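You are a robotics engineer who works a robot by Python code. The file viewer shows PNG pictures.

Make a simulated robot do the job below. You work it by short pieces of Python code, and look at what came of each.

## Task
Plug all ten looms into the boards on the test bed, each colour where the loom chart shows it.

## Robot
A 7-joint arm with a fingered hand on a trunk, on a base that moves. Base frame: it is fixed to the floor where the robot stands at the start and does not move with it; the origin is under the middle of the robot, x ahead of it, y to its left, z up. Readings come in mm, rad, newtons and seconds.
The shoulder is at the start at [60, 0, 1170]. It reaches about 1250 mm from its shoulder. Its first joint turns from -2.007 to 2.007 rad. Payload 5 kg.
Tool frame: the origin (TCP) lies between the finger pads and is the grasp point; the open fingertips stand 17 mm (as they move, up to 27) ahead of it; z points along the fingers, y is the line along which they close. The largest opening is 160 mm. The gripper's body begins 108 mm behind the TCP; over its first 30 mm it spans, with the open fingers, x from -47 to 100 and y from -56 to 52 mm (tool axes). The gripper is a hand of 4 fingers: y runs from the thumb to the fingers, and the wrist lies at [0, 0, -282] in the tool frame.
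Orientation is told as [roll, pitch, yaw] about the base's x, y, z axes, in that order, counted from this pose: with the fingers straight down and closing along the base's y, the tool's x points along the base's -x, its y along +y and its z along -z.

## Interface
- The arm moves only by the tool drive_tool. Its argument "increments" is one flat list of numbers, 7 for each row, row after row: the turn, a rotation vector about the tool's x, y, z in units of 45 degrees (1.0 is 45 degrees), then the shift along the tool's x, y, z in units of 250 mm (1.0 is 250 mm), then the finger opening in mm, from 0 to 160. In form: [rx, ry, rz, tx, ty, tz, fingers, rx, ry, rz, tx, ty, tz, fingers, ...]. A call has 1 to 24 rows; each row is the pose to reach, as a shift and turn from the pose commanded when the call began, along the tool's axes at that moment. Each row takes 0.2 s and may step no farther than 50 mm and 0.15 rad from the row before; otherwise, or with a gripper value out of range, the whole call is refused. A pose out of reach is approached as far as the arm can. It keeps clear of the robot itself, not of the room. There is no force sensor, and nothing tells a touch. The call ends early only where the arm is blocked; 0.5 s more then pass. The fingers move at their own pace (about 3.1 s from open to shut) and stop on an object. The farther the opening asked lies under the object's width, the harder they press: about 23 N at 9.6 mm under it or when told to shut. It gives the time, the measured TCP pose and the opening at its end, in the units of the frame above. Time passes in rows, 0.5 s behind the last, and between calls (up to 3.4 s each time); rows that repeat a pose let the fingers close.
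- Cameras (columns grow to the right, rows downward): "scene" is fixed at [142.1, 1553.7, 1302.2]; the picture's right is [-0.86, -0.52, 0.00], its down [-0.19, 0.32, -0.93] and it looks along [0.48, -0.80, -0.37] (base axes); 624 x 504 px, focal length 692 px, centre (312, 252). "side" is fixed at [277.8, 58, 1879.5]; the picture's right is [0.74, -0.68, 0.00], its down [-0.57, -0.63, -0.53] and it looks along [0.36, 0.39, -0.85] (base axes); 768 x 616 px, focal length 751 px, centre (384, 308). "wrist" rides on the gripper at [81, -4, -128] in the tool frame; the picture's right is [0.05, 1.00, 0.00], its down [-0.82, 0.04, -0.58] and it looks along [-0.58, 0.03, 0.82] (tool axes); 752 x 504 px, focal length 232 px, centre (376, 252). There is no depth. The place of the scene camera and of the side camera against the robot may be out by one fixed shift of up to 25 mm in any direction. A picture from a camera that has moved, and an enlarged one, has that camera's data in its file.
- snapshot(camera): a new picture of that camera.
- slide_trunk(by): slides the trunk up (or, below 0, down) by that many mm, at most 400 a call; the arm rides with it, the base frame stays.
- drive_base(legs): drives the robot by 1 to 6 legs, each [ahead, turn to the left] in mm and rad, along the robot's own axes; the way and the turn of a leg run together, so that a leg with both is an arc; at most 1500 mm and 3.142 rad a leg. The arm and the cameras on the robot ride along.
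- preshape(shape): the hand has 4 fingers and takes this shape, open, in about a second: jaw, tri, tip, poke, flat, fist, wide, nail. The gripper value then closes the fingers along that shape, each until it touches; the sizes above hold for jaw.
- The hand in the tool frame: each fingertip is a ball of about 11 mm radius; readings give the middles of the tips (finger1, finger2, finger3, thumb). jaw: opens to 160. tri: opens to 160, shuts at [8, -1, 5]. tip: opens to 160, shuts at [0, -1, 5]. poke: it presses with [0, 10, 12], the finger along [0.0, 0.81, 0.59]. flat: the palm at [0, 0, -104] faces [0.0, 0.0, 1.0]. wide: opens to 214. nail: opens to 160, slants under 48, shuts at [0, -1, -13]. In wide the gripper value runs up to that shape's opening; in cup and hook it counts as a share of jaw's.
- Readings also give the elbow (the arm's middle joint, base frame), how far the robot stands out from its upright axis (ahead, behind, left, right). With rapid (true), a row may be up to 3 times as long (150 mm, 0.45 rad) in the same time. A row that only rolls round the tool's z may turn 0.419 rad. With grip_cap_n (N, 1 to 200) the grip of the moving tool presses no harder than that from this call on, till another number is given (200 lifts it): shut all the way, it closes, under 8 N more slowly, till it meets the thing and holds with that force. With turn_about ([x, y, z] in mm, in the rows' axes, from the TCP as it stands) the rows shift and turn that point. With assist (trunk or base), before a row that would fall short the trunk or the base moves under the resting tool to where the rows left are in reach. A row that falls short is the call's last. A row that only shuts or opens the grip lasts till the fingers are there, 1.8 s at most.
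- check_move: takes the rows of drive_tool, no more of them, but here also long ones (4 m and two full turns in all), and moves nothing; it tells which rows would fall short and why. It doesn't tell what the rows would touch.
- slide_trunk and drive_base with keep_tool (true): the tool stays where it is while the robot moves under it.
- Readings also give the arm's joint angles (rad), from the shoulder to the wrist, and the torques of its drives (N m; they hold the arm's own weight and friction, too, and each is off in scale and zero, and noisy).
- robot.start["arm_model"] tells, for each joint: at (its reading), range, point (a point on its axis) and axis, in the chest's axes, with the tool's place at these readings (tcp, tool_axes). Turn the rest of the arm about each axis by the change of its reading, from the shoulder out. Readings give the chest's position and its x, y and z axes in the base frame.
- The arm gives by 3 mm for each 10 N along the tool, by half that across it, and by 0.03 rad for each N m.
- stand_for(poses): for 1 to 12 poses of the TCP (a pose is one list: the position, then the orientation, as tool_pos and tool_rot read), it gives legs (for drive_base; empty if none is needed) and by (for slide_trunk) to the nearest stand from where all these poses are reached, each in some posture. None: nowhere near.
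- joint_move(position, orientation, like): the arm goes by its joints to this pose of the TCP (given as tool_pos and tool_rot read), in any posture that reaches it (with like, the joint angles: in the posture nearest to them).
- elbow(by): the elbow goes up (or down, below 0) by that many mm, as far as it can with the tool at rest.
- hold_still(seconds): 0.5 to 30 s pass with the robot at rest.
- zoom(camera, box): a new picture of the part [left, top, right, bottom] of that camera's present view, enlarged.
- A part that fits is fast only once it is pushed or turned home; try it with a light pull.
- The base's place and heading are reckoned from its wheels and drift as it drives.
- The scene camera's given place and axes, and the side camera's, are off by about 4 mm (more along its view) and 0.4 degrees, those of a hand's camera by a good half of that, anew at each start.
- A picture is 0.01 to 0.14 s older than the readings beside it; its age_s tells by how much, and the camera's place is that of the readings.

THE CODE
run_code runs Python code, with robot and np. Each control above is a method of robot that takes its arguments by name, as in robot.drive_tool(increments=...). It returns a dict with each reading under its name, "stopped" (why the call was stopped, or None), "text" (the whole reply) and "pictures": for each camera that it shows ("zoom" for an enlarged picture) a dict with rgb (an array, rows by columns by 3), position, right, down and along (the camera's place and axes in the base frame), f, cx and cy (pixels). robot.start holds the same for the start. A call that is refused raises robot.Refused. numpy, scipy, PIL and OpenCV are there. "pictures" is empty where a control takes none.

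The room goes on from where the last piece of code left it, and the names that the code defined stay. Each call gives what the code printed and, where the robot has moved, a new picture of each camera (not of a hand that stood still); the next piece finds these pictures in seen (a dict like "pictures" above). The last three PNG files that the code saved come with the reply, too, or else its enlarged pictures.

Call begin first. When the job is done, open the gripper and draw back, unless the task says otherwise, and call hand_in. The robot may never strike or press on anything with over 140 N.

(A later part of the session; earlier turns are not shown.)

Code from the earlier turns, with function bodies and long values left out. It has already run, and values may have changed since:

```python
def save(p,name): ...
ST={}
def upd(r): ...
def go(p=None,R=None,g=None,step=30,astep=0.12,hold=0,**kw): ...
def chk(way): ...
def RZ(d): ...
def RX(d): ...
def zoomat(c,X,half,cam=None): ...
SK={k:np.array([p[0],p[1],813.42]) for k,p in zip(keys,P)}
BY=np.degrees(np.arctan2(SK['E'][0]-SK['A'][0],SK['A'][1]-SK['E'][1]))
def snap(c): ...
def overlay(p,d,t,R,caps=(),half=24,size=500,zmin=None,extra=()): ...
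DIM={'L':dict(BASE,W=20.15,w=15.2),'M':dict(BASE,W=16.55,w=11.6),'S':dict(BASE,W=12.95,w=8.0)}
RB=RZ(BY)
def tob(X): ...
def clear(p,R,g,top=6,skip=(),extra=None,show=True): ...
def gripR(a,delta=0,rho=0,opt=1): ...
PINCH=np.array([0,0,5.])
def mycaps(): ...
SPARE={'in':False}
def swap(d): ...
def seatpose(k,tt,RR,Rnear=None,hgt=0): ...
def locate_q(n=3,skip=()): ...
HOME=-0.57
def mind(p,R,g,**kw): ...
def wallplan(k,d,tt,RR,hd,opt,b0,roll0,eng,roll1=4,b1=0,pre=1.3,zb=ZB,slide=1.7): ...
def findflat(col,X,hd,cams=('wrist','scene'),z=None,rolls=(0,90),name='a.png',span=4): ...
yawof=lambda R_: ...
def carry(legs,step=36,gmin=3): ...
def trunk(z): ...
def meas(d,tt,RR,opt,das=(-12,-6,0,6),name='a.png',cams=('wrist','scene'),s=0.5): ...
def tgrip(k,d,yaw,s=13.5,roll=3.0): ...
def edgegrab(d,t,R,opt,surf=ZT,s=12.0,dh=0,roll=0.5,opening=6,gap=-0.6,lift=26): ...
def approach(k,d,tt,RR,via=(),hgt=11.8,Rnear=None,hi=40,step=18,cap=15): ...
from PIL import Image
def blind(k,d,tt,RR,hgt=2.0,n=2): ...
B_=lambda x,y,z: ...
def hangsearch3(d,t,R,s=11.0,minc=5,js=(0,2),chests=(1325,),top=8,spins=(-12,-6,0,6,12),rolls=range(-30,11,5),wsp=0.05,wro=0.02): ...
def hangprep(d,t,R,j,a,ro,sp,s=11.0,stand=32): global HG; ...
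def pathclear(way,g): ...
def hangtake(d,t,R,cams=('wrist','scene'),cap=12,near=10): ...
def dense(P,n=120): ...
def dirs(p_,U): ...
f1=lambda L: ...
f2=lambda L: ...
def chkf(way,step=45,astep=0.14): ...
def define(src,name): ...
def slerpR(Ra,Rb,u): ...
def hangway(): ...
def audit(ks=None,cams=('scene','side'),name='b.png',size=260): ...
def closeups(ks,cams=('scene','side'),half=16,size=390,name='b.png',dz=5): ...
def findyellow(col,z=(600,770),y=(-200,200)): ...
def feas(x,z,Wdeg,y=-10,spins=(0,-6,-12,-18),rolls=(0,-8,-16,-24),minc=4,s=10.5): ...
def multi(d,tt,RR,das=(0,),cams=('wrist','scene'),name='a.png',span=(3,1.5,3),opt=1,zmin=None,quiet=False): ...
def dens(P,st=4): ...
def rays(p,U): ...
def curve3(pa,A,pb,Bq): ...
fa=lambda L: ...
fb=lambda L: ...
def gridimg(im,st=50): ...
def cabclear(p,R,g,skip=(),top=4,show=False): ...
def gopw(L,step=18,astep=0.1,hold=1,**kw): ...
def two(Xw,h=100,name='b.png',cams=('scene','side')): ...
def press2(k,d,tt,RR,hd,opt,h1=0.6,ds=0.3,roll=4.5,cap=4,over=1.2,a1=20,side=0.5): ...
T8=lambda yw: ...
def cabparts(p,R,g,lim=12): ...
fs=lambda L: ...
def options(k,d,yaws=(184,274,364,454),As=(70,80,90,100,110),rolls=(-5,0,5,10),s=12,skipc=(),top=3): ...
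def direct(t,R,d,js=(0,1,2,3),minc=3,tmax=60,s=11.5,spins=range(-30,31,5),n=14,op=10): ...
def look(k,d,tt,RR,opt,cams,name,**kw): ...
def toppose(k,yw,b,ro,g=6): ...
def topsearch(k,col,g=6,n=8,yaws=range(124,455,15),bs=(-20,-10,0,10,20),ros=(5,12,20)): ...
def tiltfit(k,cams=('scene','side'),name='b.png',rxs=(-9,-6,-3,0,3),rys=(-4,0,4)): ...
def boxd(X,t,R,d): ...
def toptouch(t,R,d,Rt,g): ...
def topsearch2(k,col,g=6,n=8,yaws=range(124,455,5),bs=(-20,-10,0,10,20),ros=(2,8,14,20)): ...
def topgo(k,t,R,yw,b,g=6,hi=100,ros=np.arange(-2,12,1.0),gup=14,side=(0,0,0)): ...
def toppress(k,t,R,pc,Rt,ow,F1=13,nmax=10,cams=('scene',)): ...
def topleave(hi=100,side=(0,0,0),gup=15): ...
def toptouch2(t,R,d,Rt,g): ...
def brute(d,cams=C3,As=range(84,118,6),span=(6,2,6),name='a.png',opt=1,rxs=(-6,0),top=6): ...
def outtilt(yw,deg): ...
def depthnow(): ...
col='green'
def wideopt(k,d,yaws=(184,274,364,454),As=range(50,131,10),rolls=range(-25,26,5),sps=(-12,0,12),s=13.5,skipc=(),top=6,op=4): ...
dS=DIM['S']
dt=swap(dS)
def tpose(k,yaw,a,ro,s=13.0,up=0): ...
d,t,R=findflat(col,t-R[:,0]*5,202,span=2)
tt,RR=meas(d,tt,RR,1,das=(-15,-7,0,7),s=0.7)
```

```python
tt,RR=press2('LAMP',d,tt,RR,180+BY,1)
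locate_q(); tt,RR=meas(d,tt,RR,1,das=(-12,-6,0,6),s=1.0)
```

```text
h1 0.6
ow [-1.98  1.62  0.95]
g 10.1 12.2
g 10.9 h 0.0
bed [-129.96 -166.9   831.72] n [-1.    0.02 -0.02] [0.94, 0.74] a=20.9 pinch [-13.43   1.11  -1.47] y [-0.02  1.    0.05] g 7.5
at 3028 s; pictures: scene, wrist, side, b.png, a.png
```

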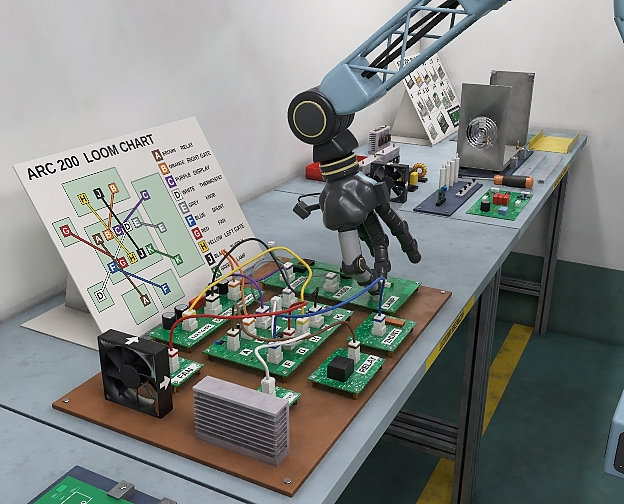

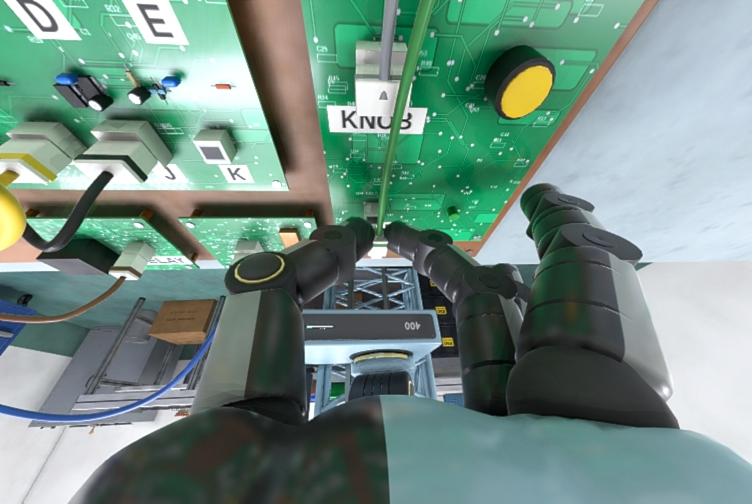

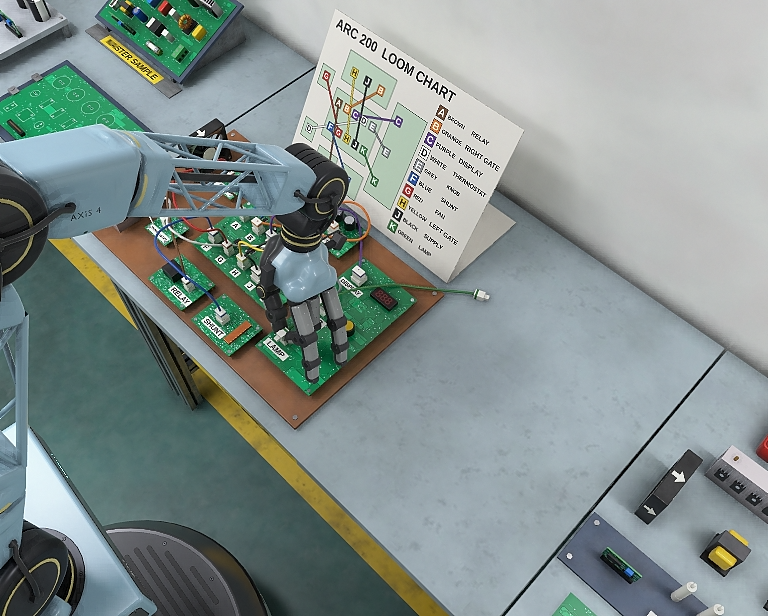

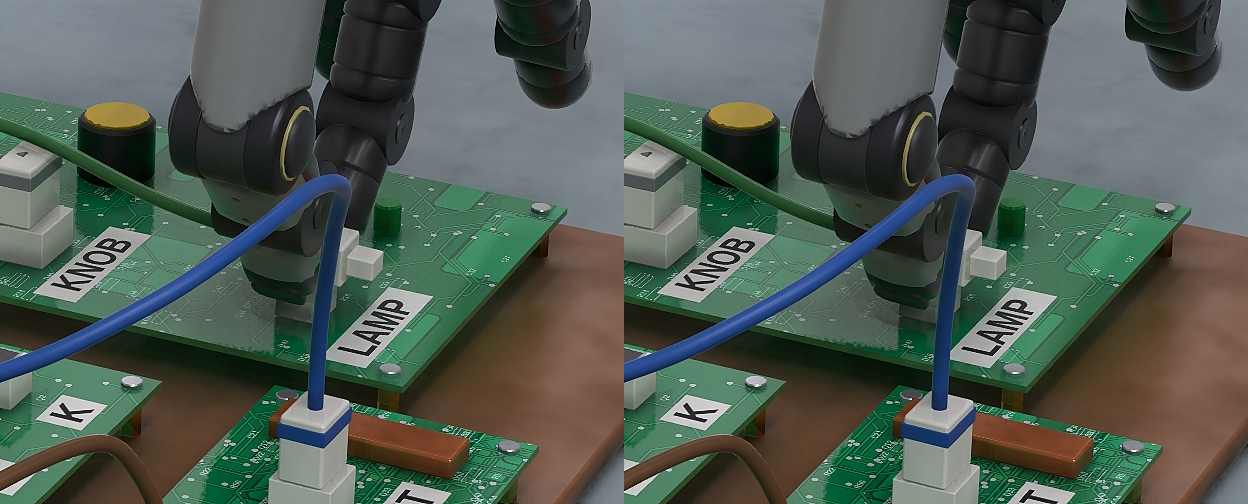

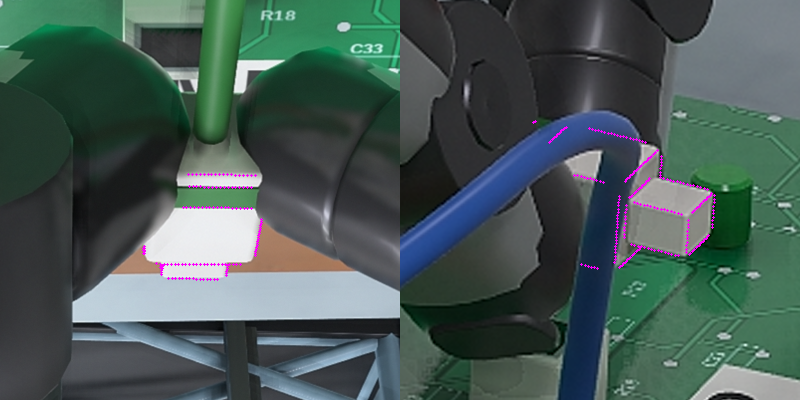

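```python
trunk(786); print(ST['q'],ST['r']['grip_width'])
P,m,e_,th=wallplan('LAMP',d,tt,RR,180+BY,1,38,5.5,2.8,pre=1.3); print(m,e_,th,len(P))
SPARE['in']=True
for c_,R_ in P[::max(1,len(P)//5)]+[P[-1]]: print(tob(c_),(R_[:,2]@RB).round(2),cabclear(c_-R_@PINCH,R_,8)[:2])
```

```text
trunk None 786.3 [-0.4   0.27 -0.29  1.75  0.03  1.48  1.61]
[-0.4   0.27 -0.29  1.75  0.03  1.48  1.61] 7.5
(4.1, 'dispb', 'sp-30') 2.7999999999999545 47.725896377612194 21
[ -95.32 -164.63  826.29] [ 0.62 -0.08 -0.78] [(44.2, 'blue', 'tprox', (-165, -57, 856)), (58.5, 'grey', 'fnail', (-24, -163, 826))]
[-101.56 -164.91  828.05] [ 0.61 -0.07 -0.79] [(41.9, 'blue', 'tprox', (-165, -58, 853)), (64.5, 'grey', 'fnail', (-24, -163, 826))]
[-105.37 -164.91  829.91] [ 0.47 -0.08 -0.88] [(45.4, 'blue', 'tprox', (-165, -57, 856)), (69.3, 'grey', 'tnail', (-24, -163, 826))]
[-109.47 -164.91  831.09] [ 0.32 -0.08 -0.94] [(49.3, 'blue', 'tprox', (-165, -56, 859)), (73.5, 'grey', 'ttip', (-24, -163, 826))]
[-111.4  -164.91  831.35] [ 0.16 -0.07 -0.98] [(54.4, 'blue', 'tprox', (-165, -56, 859)), (70.0, 'yellow', 'tprox', (-51, -53, 880))]
[-111.68 -164.91  831.35] [-0.   -0.07 -1.  ] [(60.7, 'blue', 'tprox', (-165, -56, 859)), (63.3, 'yellow', 'tprox', (-49, -56, 880))]
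[-111.68 -164.91  831.35] [-0.   -0.07 -1.  ] [(60.7, 'blue', 'tprox', (-165, -56, 859)), (63.3, 'yellow', 'tprox', (-49, -56, 880))]
at 3034 s; pictures: scene, wrist, side
```

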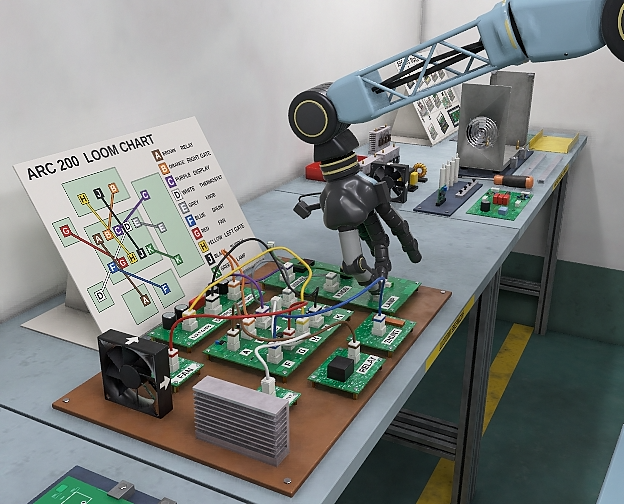

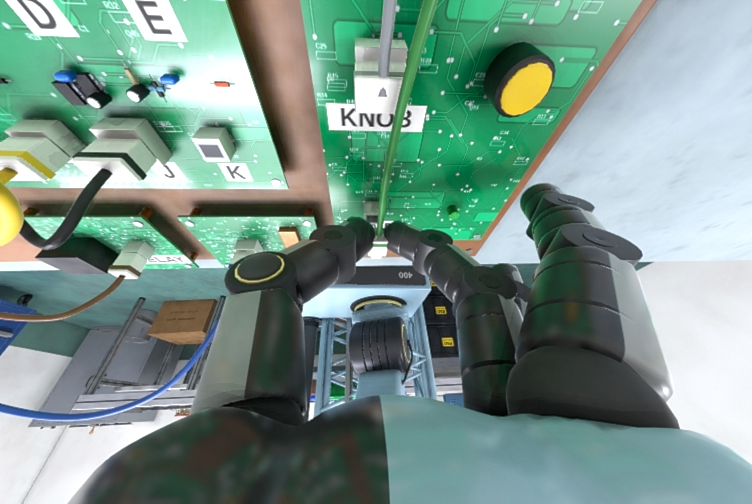

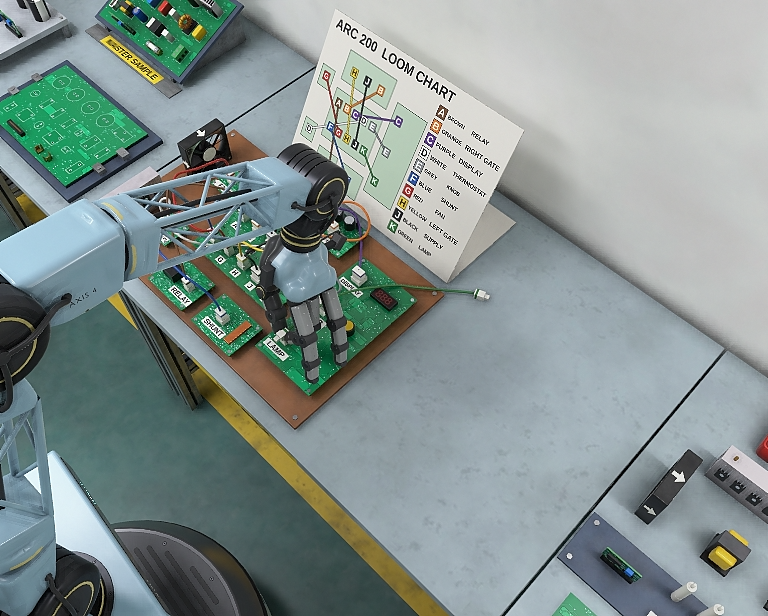

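```python
tt,RR=wall3('LAMP',d,tt,RR,180+BY,1,stages=6,hmax=3.3,amax=60)
```

```text
(4.1, 'dispb', 'sp-30') 2.8 48
fix True [-0.15  0.23 -0.23]
stage 0 aim 26 a 26 s 12.8 h -1.0 [0.85, 0] y [-0.03  1.    0.05] g 6.5 tips 26.8
stage 1 aim 38 a 38 s 12.4 h -0.6 [0.89, 0.33] y [0.02 1.   0.01] g 6.5 tips 26.8
stage 2 aim 53 a 63 s 12.3 h 0.0 [0.62, 0.92] y [0.13 0.99 0.04] g 6.4 tips 26.8
at 3049 s; pictures: scene, wrist, side, a.png
```

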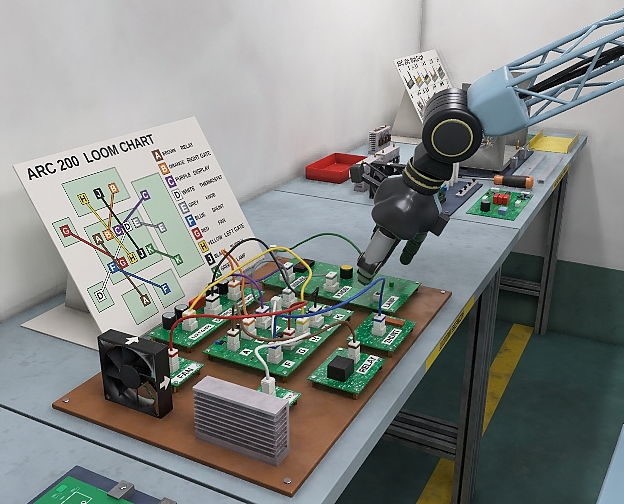

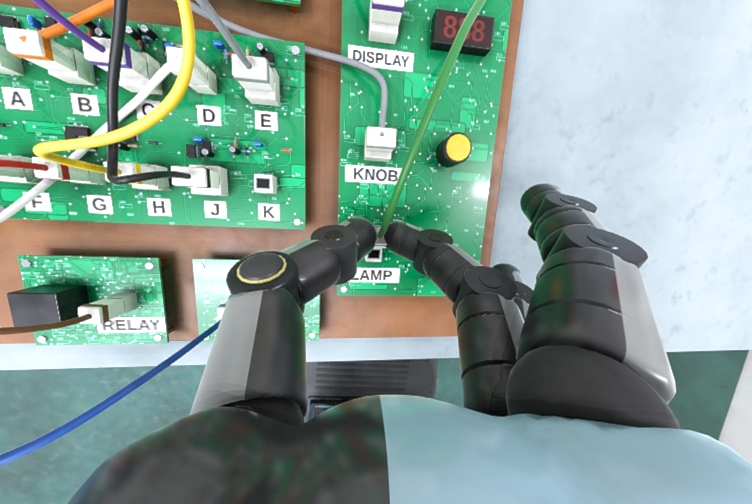

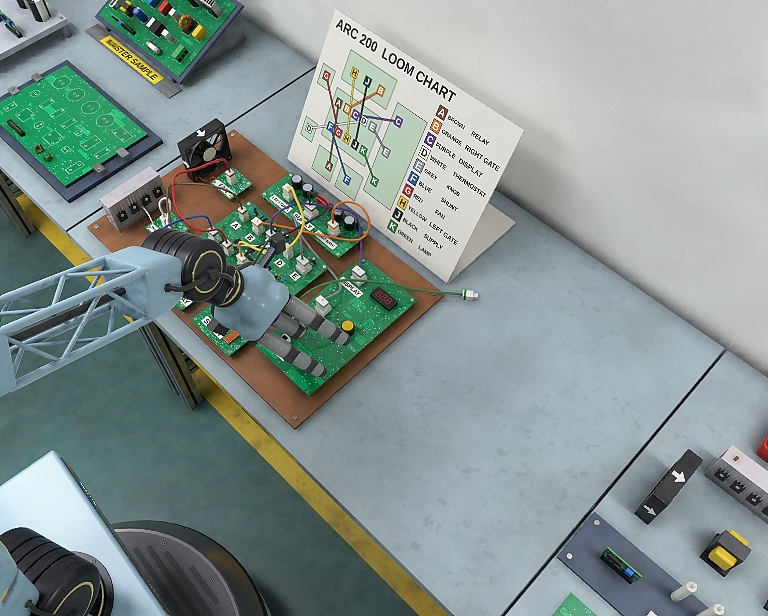

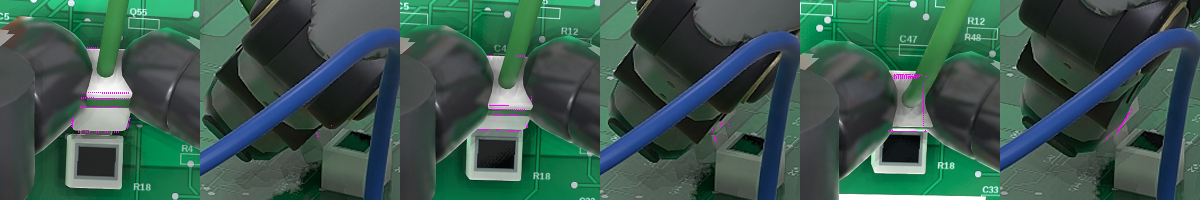

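```python
Rk=ST['R'].copy(); Xs=B_(-125,-180,878); Rs=RZ(66)@Rk
print(chk([(Xs,Rs)])[:120],cabclear(Xs,Rs,7)[:2],mind(Xs,Rs,7))
go(Xs,Rs,step=18,astep=0.14,hold=2); locate_q()
tt,RR=brute(d,cams=('wrist','scene'),As=range(44,70,4),span=(3,2,3),rxs=(-6,0),name='a.png')
```

```text
every row is in reach
fingertips at the last pose, as now bent (base frame): [[668.0, 613.0, 894.0], [583.0, 616.0, 873. [(62.1, 'grey', 'sp30', (-24, -163, 826)), (98.9, 'yellow', 'sp30', (-15, -81, 887))] (36.4, 'knob', 'spn-30')
[np.float64(0.72), np.float64(0.71), np.float64(0.68), np.float64(0.64), np.float64(0.62), np.float64(0.6)]
bed [-125.86 -180.89  859.06] n [-0.11 -0.26 -0.96] [0.72, 0.75] a=47.7 pinch [-13.37  -0.14  -0.07] y [-0.08  1.    0.02] OF [array([-0. , -0. ,  0.3]), array([-0.,  0., -0.])]
at 3052 s; pictures: scene, wrist, side, a.png
```

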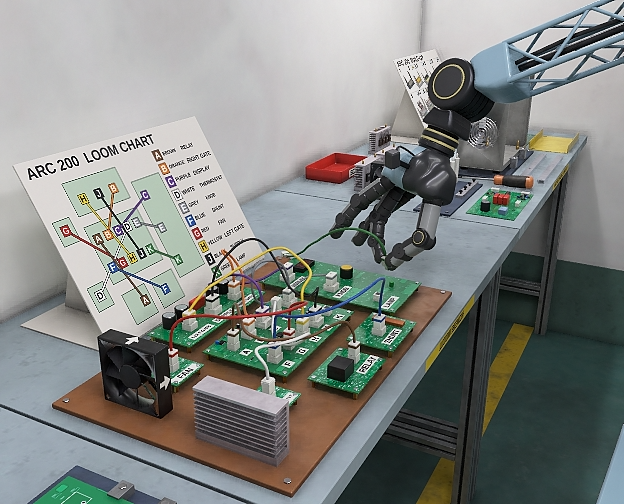

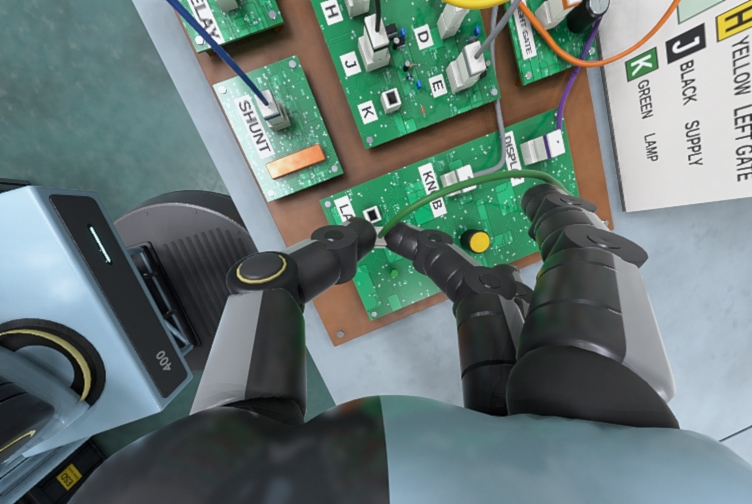

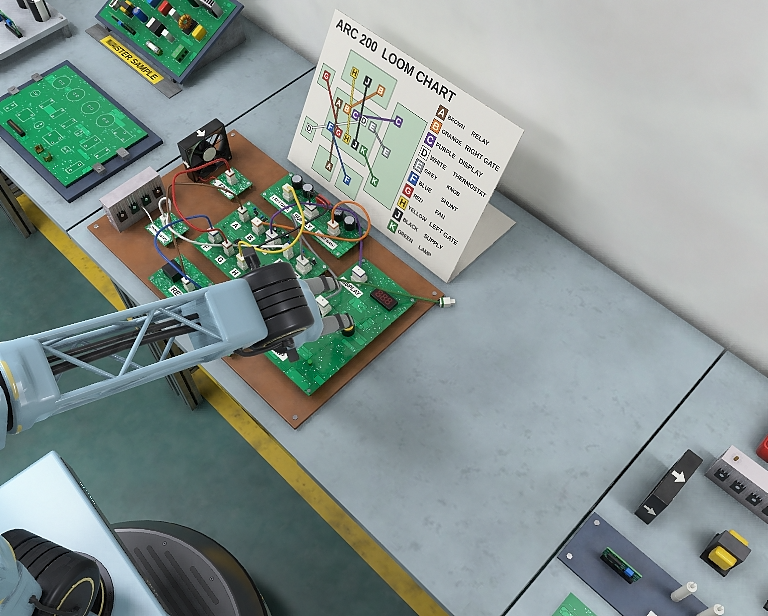

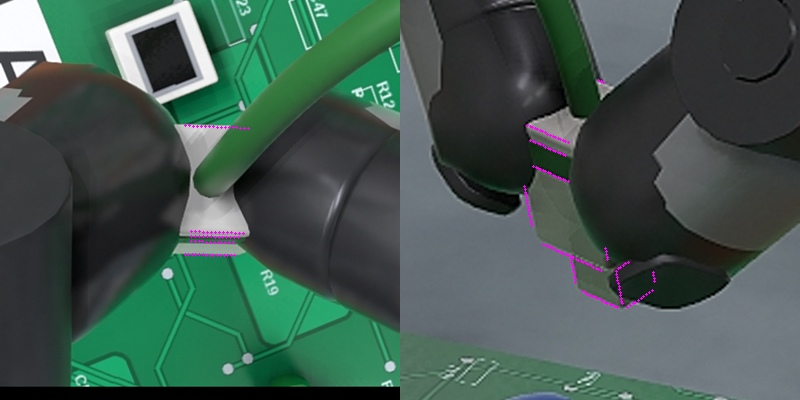

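```python
print(ST['r']['grip_width'])
pe,Re=seatpose('LAMP',tt,RR,Rnear=Rk,hgt=1.0); SPARE['in']=True
print(yawof(Re),(Re[:,2]@RB).round(2)); clear(pe,Re,6.5,skip=('sLAMP',),top=5); print(cabclear(pe,Re,6.5)[:2])
SPARE['in']=False; clear(pe,Re,20,skip=('sLAMP',),top=4); SPARE['in']=True
print(chk([(pe+[0,0,35],Re),(pe,Re)])[:200])
```

```text
5.8
186.56162688507902 [ 0.67 -0.07 -0.74]
[(2.2, 'dispb', 'sp-30'), (14.9, 'bed', 'spn-30'), (16.9, 'bed', 'sp-30'), (22.9, 'table', 'spn-30'), (24.9, 'table', 'sp-30')]
[(35.3, 'blue', 'tprox', (-165, -58, 853)), (80.4, 'grey', 'tnail', (-24, -163, 826))]
[(8.6, 'dispb', 'tnail'), (23.3, 'bed', 'tnail'), (23.5, 'shb', 'ttip'), (24.9, 'shb', 'tj')]
would fall short: row 1, 2, 3 (row 1: the arm would meet the robot's body; short by 4.0 mm and 0.209 rad; the last pose is in reach with the trunk moved by 50.0 mm; with assist the robot looks for a p
at 3053 s; pictures: scene, wrist, side
```

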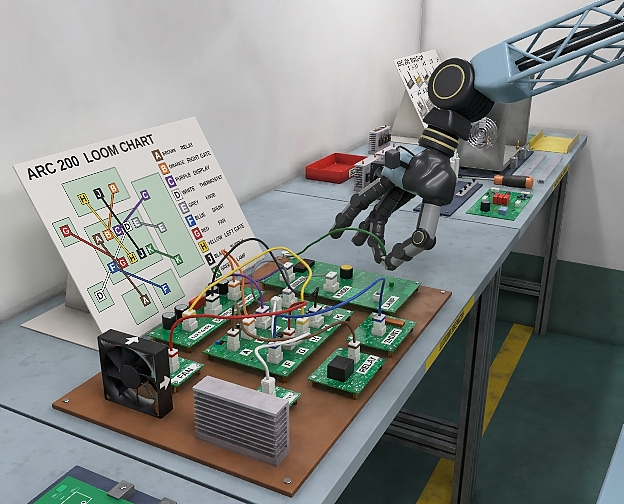

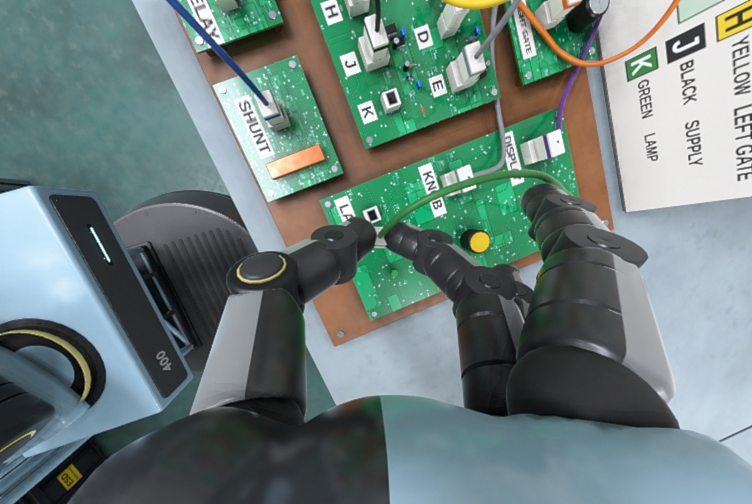

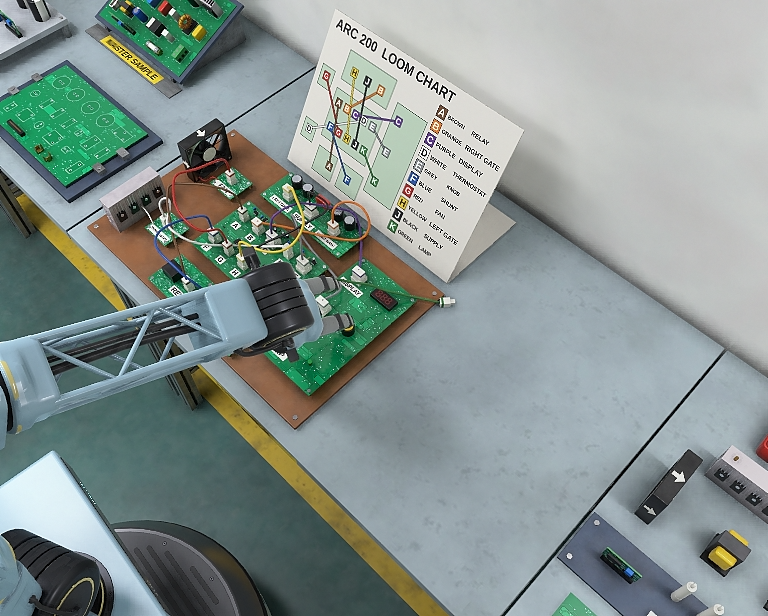

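```python
print(ST['q']); trunk(880)
s_=chk([(pe+[0,0,35],Re),(pe,Re)]); print(s_[:200])
if s_.startswith('every'):
    k='LAMP'; approach(k,d,tt,RR,Rnear=Rk,hgt=12,hi=24,cap=12); print(ST['q'],ST['r']['grip_width'])
    e=blind(k,d,tt,RR)
    tt2,RR2,e2,rv2=look(k,d,tt,RR,1,('wrist',),'a.png',span=(1,1,1),das=(-4,0,4))
    save(np.hstack([np.array(Image.open('a.png').convert('RGB')),overlay(zoomat('scene',SK[k]+[0,0,8],24),d,*ST['plug'],size=400,half=20,caps=mycaps())]),'a.png')
```

```text
[-0.46 -0.1  -0.53  2.1   0.44  0.96  0.02]
trunk None 877.3 [-0.43  0.01 -0.54  2.23  0.6   0.81 -0.19]
would fall short: row 2, 3 (row 2: the arm would meet the robot's body; short by 1.0 mm and 0.07 rad; the last pose is in reach with the trunk moved by -50.0 mm; with assist the robot looks for a plac
at 3055 s; pictures: scene, wrist, side
```

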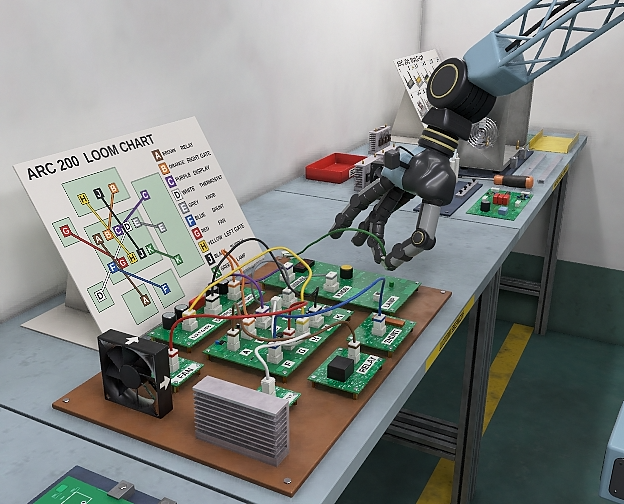

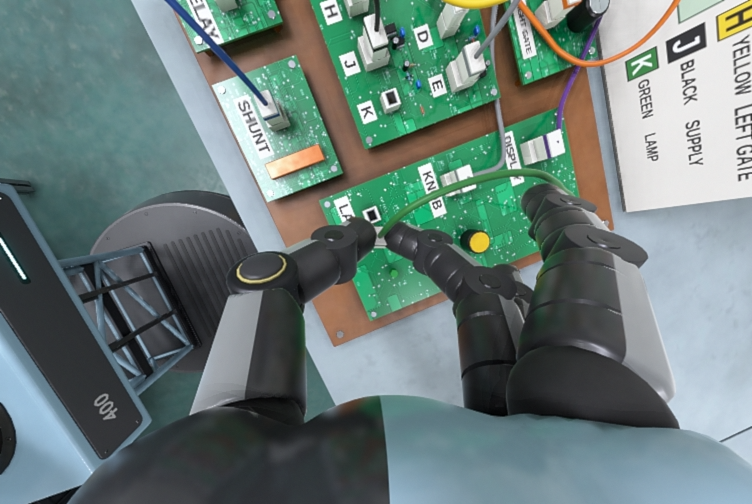

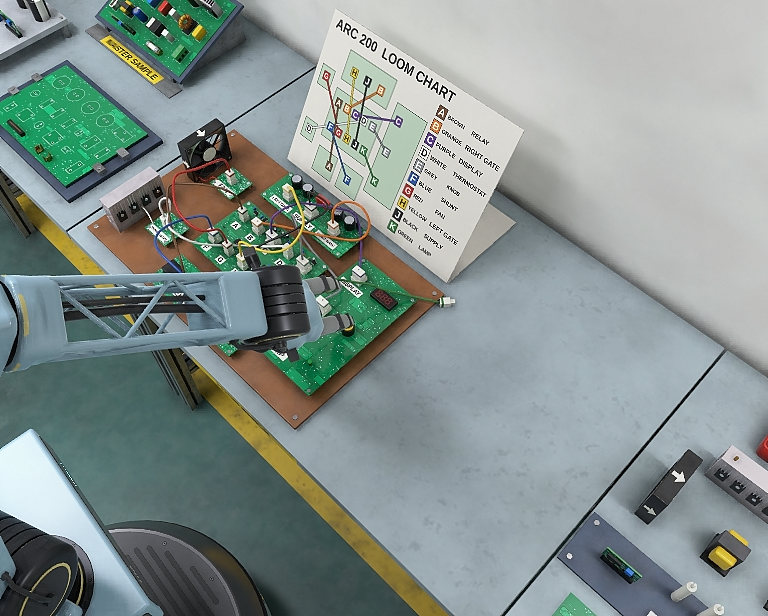

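```python
print(ST['r']['elbow'])
r=upd(robot.elbow(by=25)); print(r['stopped'],r['elbow'],ST['q'],r['grip_width'])
s_=chk([(pe+[0,0,35],Re),(pe,Re)]); print(s_[:300])
```

```text
[116.3, 560.0, 1378.1]
None [116.3, 560.0, 1378.1] [-0.43  0.01 -0.54  2.23  0.6   0.81 -0.19] 5.8
would fall short: row 2, 3 (row 2: the arm would meet the robot's body; short by 1.0 mm and 0.07 rad; the last pose is in reach with the trunk moved by -50.0 mm; with assist the robot looks for a place from which the rows are in reach)
fingertips at the last pose, as now bent (base frame): [[601.0,
at 3055 s; pictures: scene, wrist, side
```

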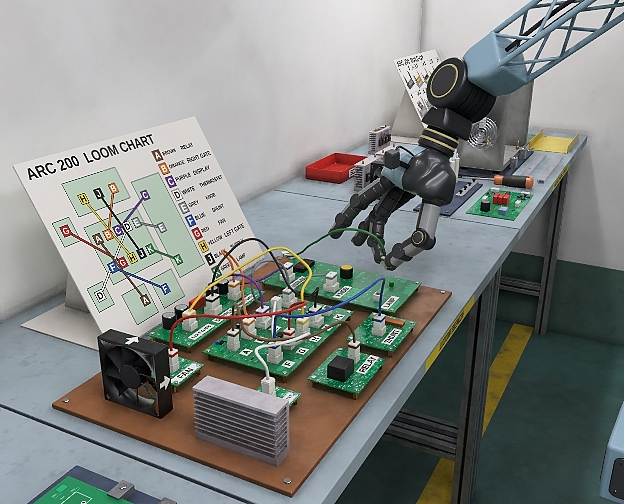

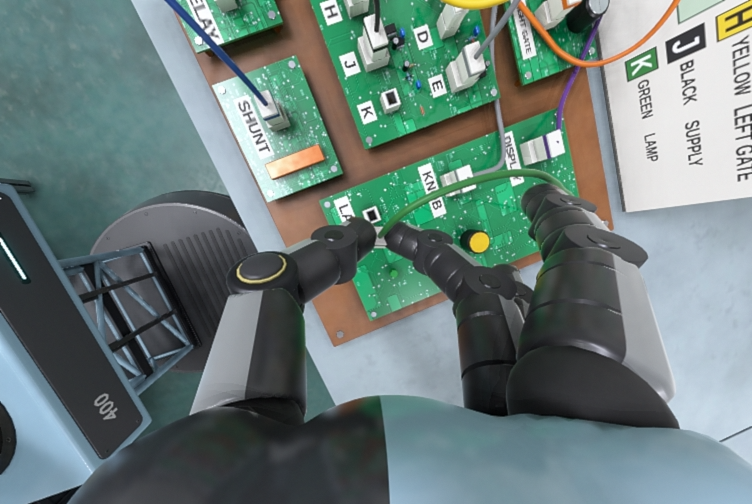

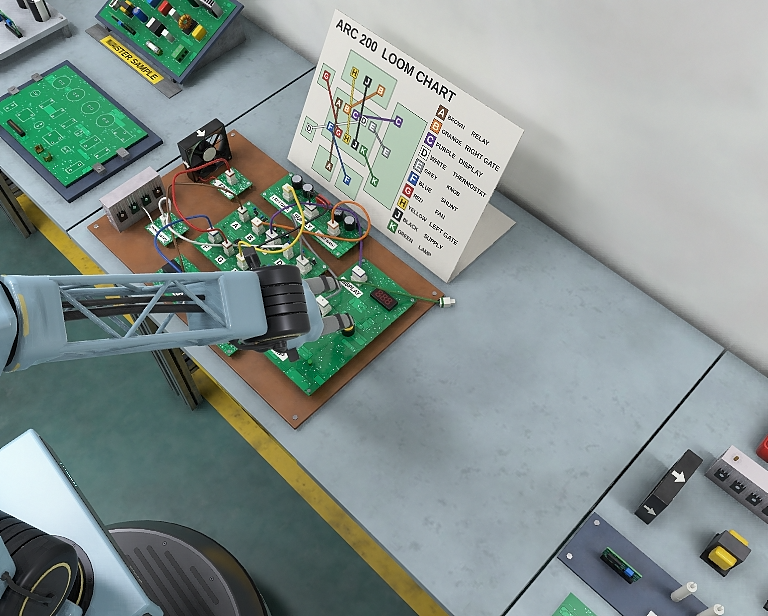

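```python
trunk(1130)
s_=chk([(pe+[0,0,35],Re),(pe,Re)]); print(s_[:300],ST['r']['grip_width'])
if s_.startswith('every'):
    k='LAMP'; approach(k,d,tt,RR,Rnear=Rk,hgt=12,hi=24,cap=12); print(ST['q'],ST['r']['grip_width'])
    e=blind(k,d,tt,RR)
    tt2,RR2,e2,rv2=look(k,d,tt,RR,1,('wrist',),'a.png',span=(1,1,1),das=(-4,0,4))
    save(np.hstack([np.array(Image.open('a.png').convert('RGB')),overlay(zoomat('scene',SK[k]+[0,0,8],24),d,*ST['plug'],size=400,half=20,caps=mycaps())]),'a.png')
```

```text
trunk None 1132.8 [-0.21  0.5  -0.36  2.39  1.47  0.59 -1.15]
would fall short: row 2, 3 (row 2: joint 4 at its end (1 is at the shoulder); short by 9.0 mm and 0.611 rad; the last pose is in reach with the trunk moved by 100.0 mm; with assist the robot looks for a place from which the rows are in reach)
fingertips at the last pose, as now bent (base frame): [[ 5.8
at 3059 s; pictures: scene, wrist, side
```

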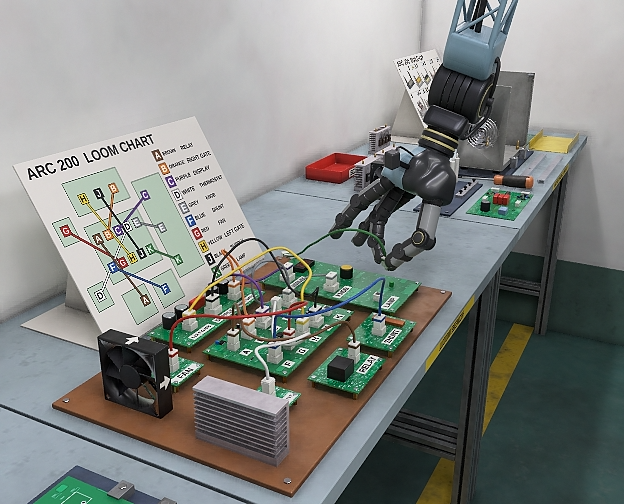

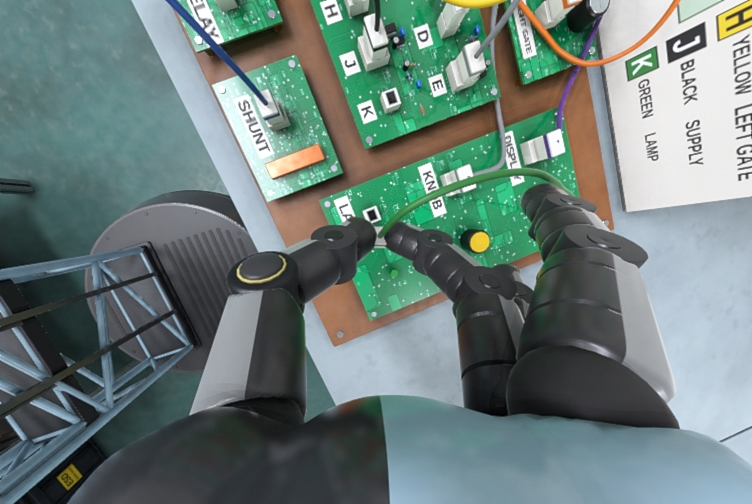

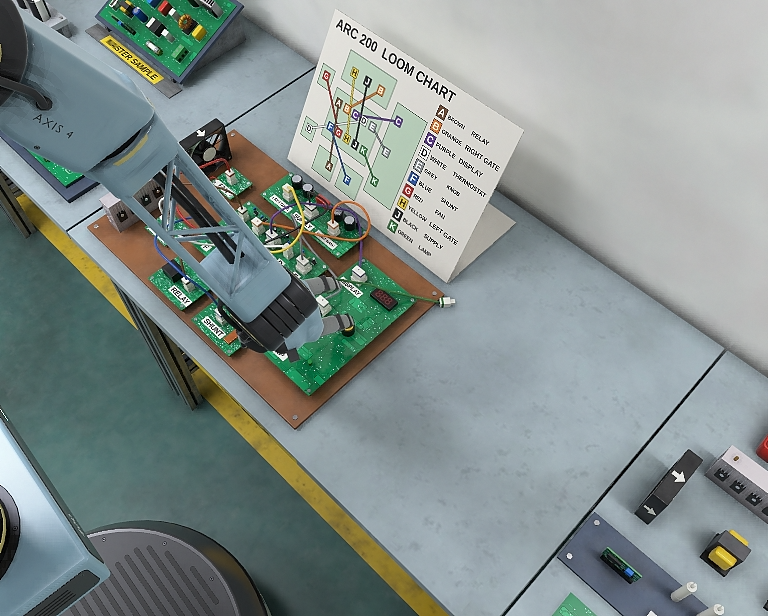

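```python
r=upd(robot.elbow(by=30)); print(r['stopped'],r['elbow'],ST['q'],r['grip_width'])
trunk(830)
s_=chk([(pe+[0,0,35],Re),(pe,Re)]); print(s_[:300],ST['r']['grip_width'])
if s_.startswith('every'):
    k='LAMP'; approach(k,d,tt,RR,Rnear=Rk,hgt=12,hi=24,cap=12); print(ST['q'],ST['r']['grip_width'])
    e=blind(k,d,tt,RR)
    tt2,RR2,e2,rv2=look(k,d,tt,RR,1,('wrist',),'a.png',span=(1,1,1),das=(-4,0,4))
    save(np.hstack([np.array(Image.open('a.png').convert('RGB')),overlay(zoomat('scene',SK[k]+[0,0,8],24),d,*ST['plug'],size=400,half=20,caps=mycaps())]),'a.png')
```

```text
None [335.2, 551.5, 1560.0] [ 0.01  0.47 -0.11  2.39  1.42  0.47 -1.13] 5.8
trunk None 831.8 [-0.18 -0.05 -0.28  2.16  0.53  0.9  -0.08]
would fall short: row 2, 3 (row 2: the arm would meet the robot's body; short by 9.0 mm and 0.576 rad; another posture of the arm reaches the last pose; with assist the robot looks for a place from which the rows are in reach)
fingertips at the last pose, as now bent (base frame): [[600.0, 541.0, 85 5.8
at 3066 s; pictures: scene, wrist, side
```

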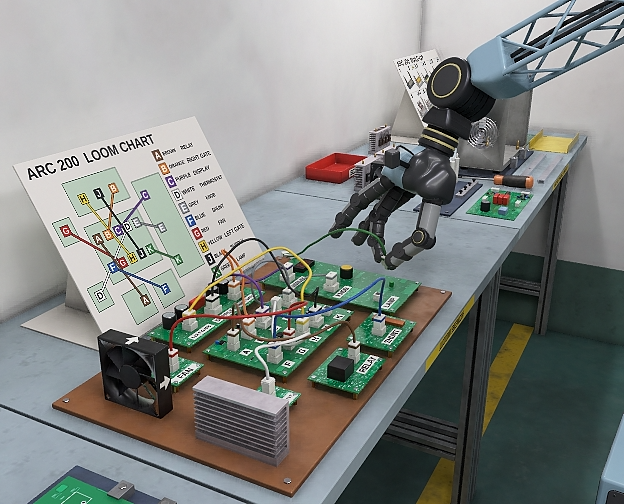

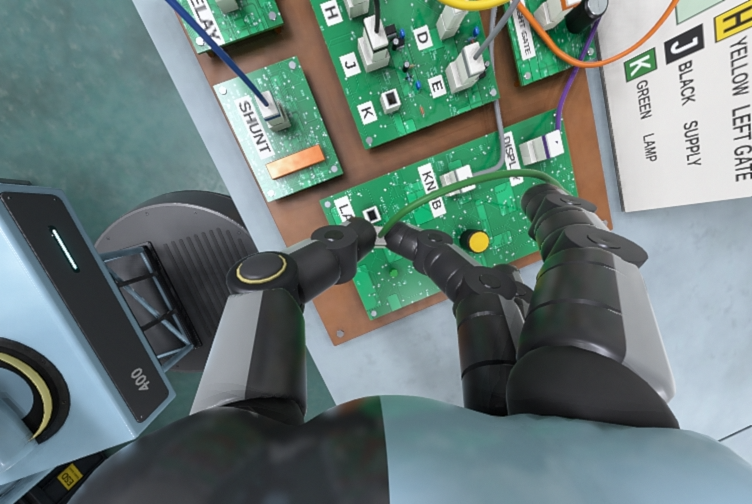

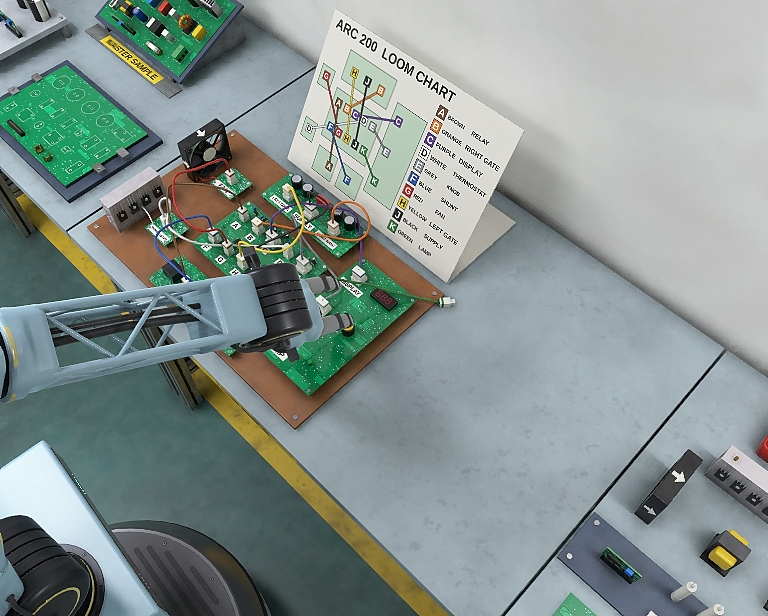

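```python
Xs=B_(-115,-178,880); Ru=outtilt(186,5)
s_=chk([(Xs,Ru)]); print(s_[:100],cabclear(Xs,Ru,7)[:2]); assert s_.startswith('every')
go(Xs,Ru,step=18,astep=0.12,hold=1); print(ST['q'])
trunk(1100); trunk(1330)
s_=chk([(pe+[0,0,35],Re),(pe,Re)]); print(s_[:300],ST['r']['grip_width'])
```

```text
every row is in reach
fingertips at the last pose, as now bent (base frame): [[619.0, 528.0, 882.0], [(83.5, 'blue', 'tprox', (-169, -51, 876)), (88.3, 'grey', 'tnail', (-24, -163, 826))]
[-0.22  0.02 -0.07  2.02 -0.05  1.02  1.63]
trunk None 1098.0 [-0.21  0.39 -0.07  2.26 -0.05  0.42  1.65]
trunk None 1329.3 [-0.21  0.88 -0.07  2.2  -0.01 -0.01  1.64]
every row is in reach
fingertips at the last pose, as now bent (base frame): [[601.0, 541.0, 858.0], [576.0, 621.0, 830.0], [557.0, 536.0, 817.0], [574.0, 647.0, 830.0]] 5.8
at 3077 s; pictures: scene, wrist, side
```

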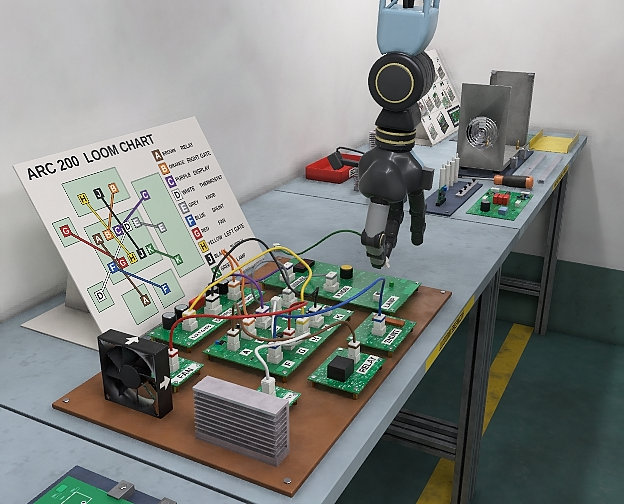

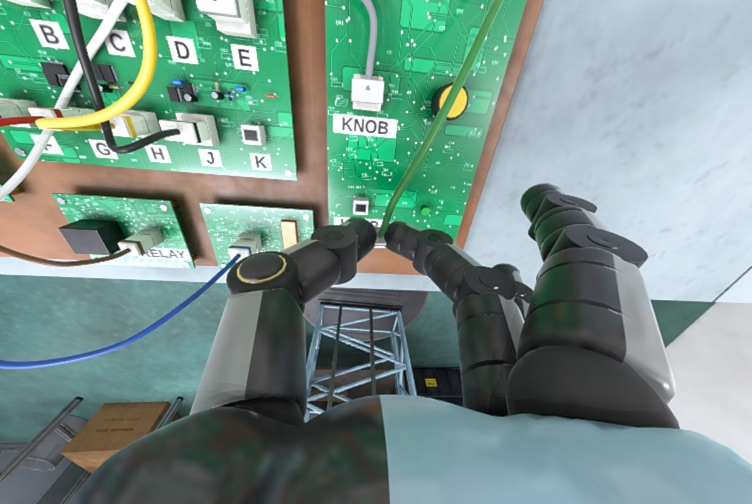

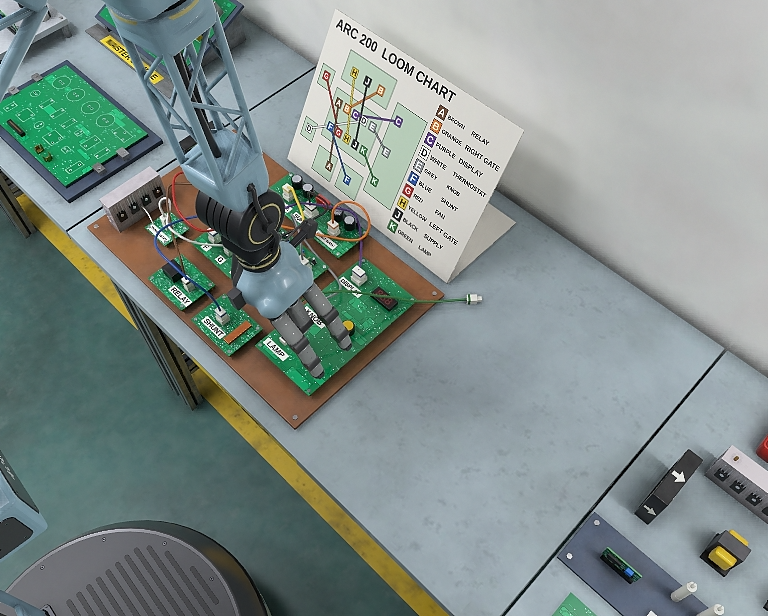

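```python
locate_q(); tt,RR=meas(d,tt,RR,1,das=(-5,0,5),s=0.4,name='b.png')
k='LAMP'; approach(k,d,tt,RR,Rnear=Rk,hgt=12,hi=24,cap=12); print(ST['q'],ST['r']['grip_width'])
e=blind(k,d,tt,RR)
tt2,RR2,e2,rv2=look(k,d,tt,RR,1,('wrist',),'a.png',span=(1,1,1),das=(-4,0,4))
save(np.hstack([np.array(Image.open('a.png').convert('RGB')),overlay(zoomat('scene',SK[k]+[0,0,8],24),d,*ST['plug'],size=400,half=20,caps=mycaps())]),'a.png')
```

```text
bed [-124.31 -177.35  862.79] n [-0.62  0.02 -0.78] [0.72, 0.85] a=46.8 pinch [-13.11   0.2    0.15] y [-0.08  1.    0.01] g 5.8
seat clear [(0.5, 'dispb', 'sp-30'), (13.3, 'bed', 'spn-30'), (15.2, 'bed', 'sp-30'), (21.3, 'table', 'spn-30')]
[-0.41  1.19 -0.12  2.42  0.19 -1.18  1.74] 5.8
blind True [-0.96  1.24  3.33] [ 0.1 -0.1  0.1]
blind True [-0.32 -0.37  2.69] [ 0.1 -0.   0.1]
blind True [-0.1  -0.03  2.57] [ 0.1 -0.   0.1]
nose [2.18 0.52 2.72] turn [-0.7 -4.7  1.4] [0.67] a 52 s 13.1 h 0.7 g 5.8 fix 1
at 3081 s; pictures: scene, wrist, side, b.png, a.png
```

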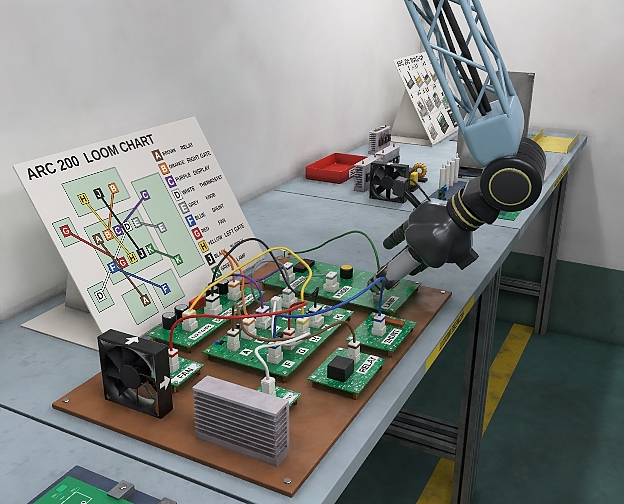

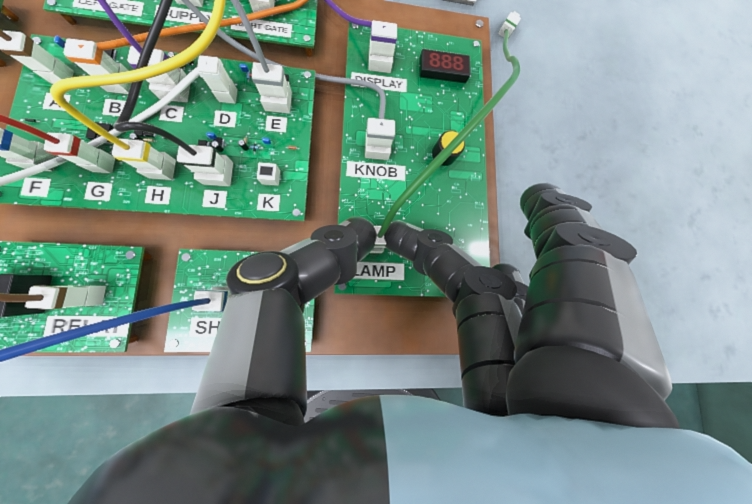

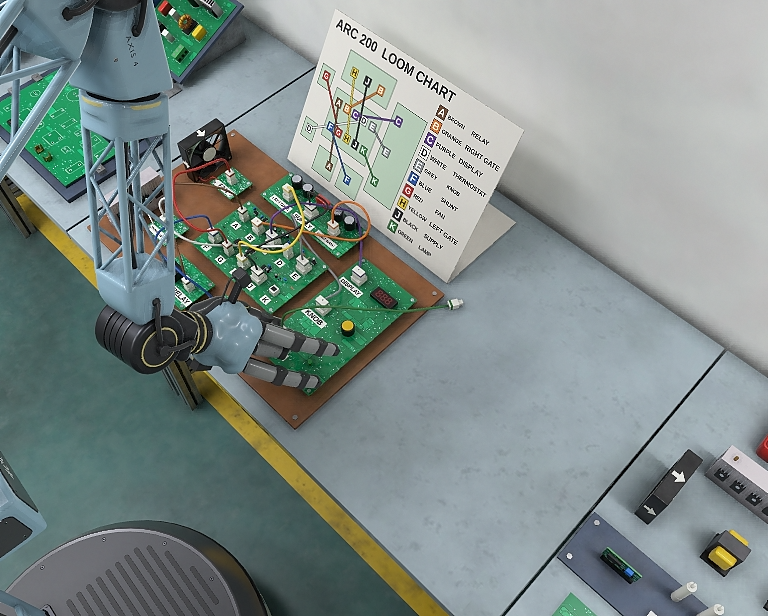

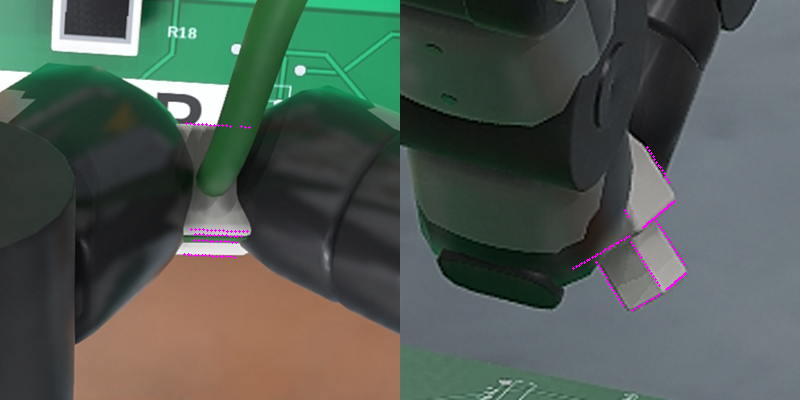

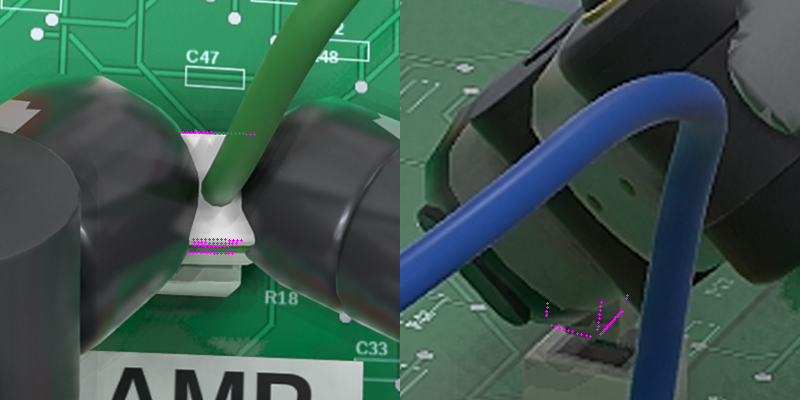

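```python
w=snap('wrist'); ps=zoomat('scene',SK[k]+[0,0,4],10); pw_=zoomat('wrist',SK[k]+[0,0,14],20); ims=[]
for tt_,RR_ in ((tt,RR),(tt2,RR2)):
    t_=w['tp']+w['tR']@tt_; R_=w['tR']@RR_
    ims.append(overlay(ps,d,t_,R_,size=480,half=18,caps=mycaps()))
t_=w['tp']+w['tR']@tt; R_=w['tR']@RR
ims.append(overlay(ps,d,t_,R_,size=480,half=18,zmin=9999))
ims.append(overlay(pw_,d,t_,R_,size=480,half=14,caps=mycaps()))
save(np.hstack(ims),'a.png')
```

```text
at 3081 s; pictures: a.png
```

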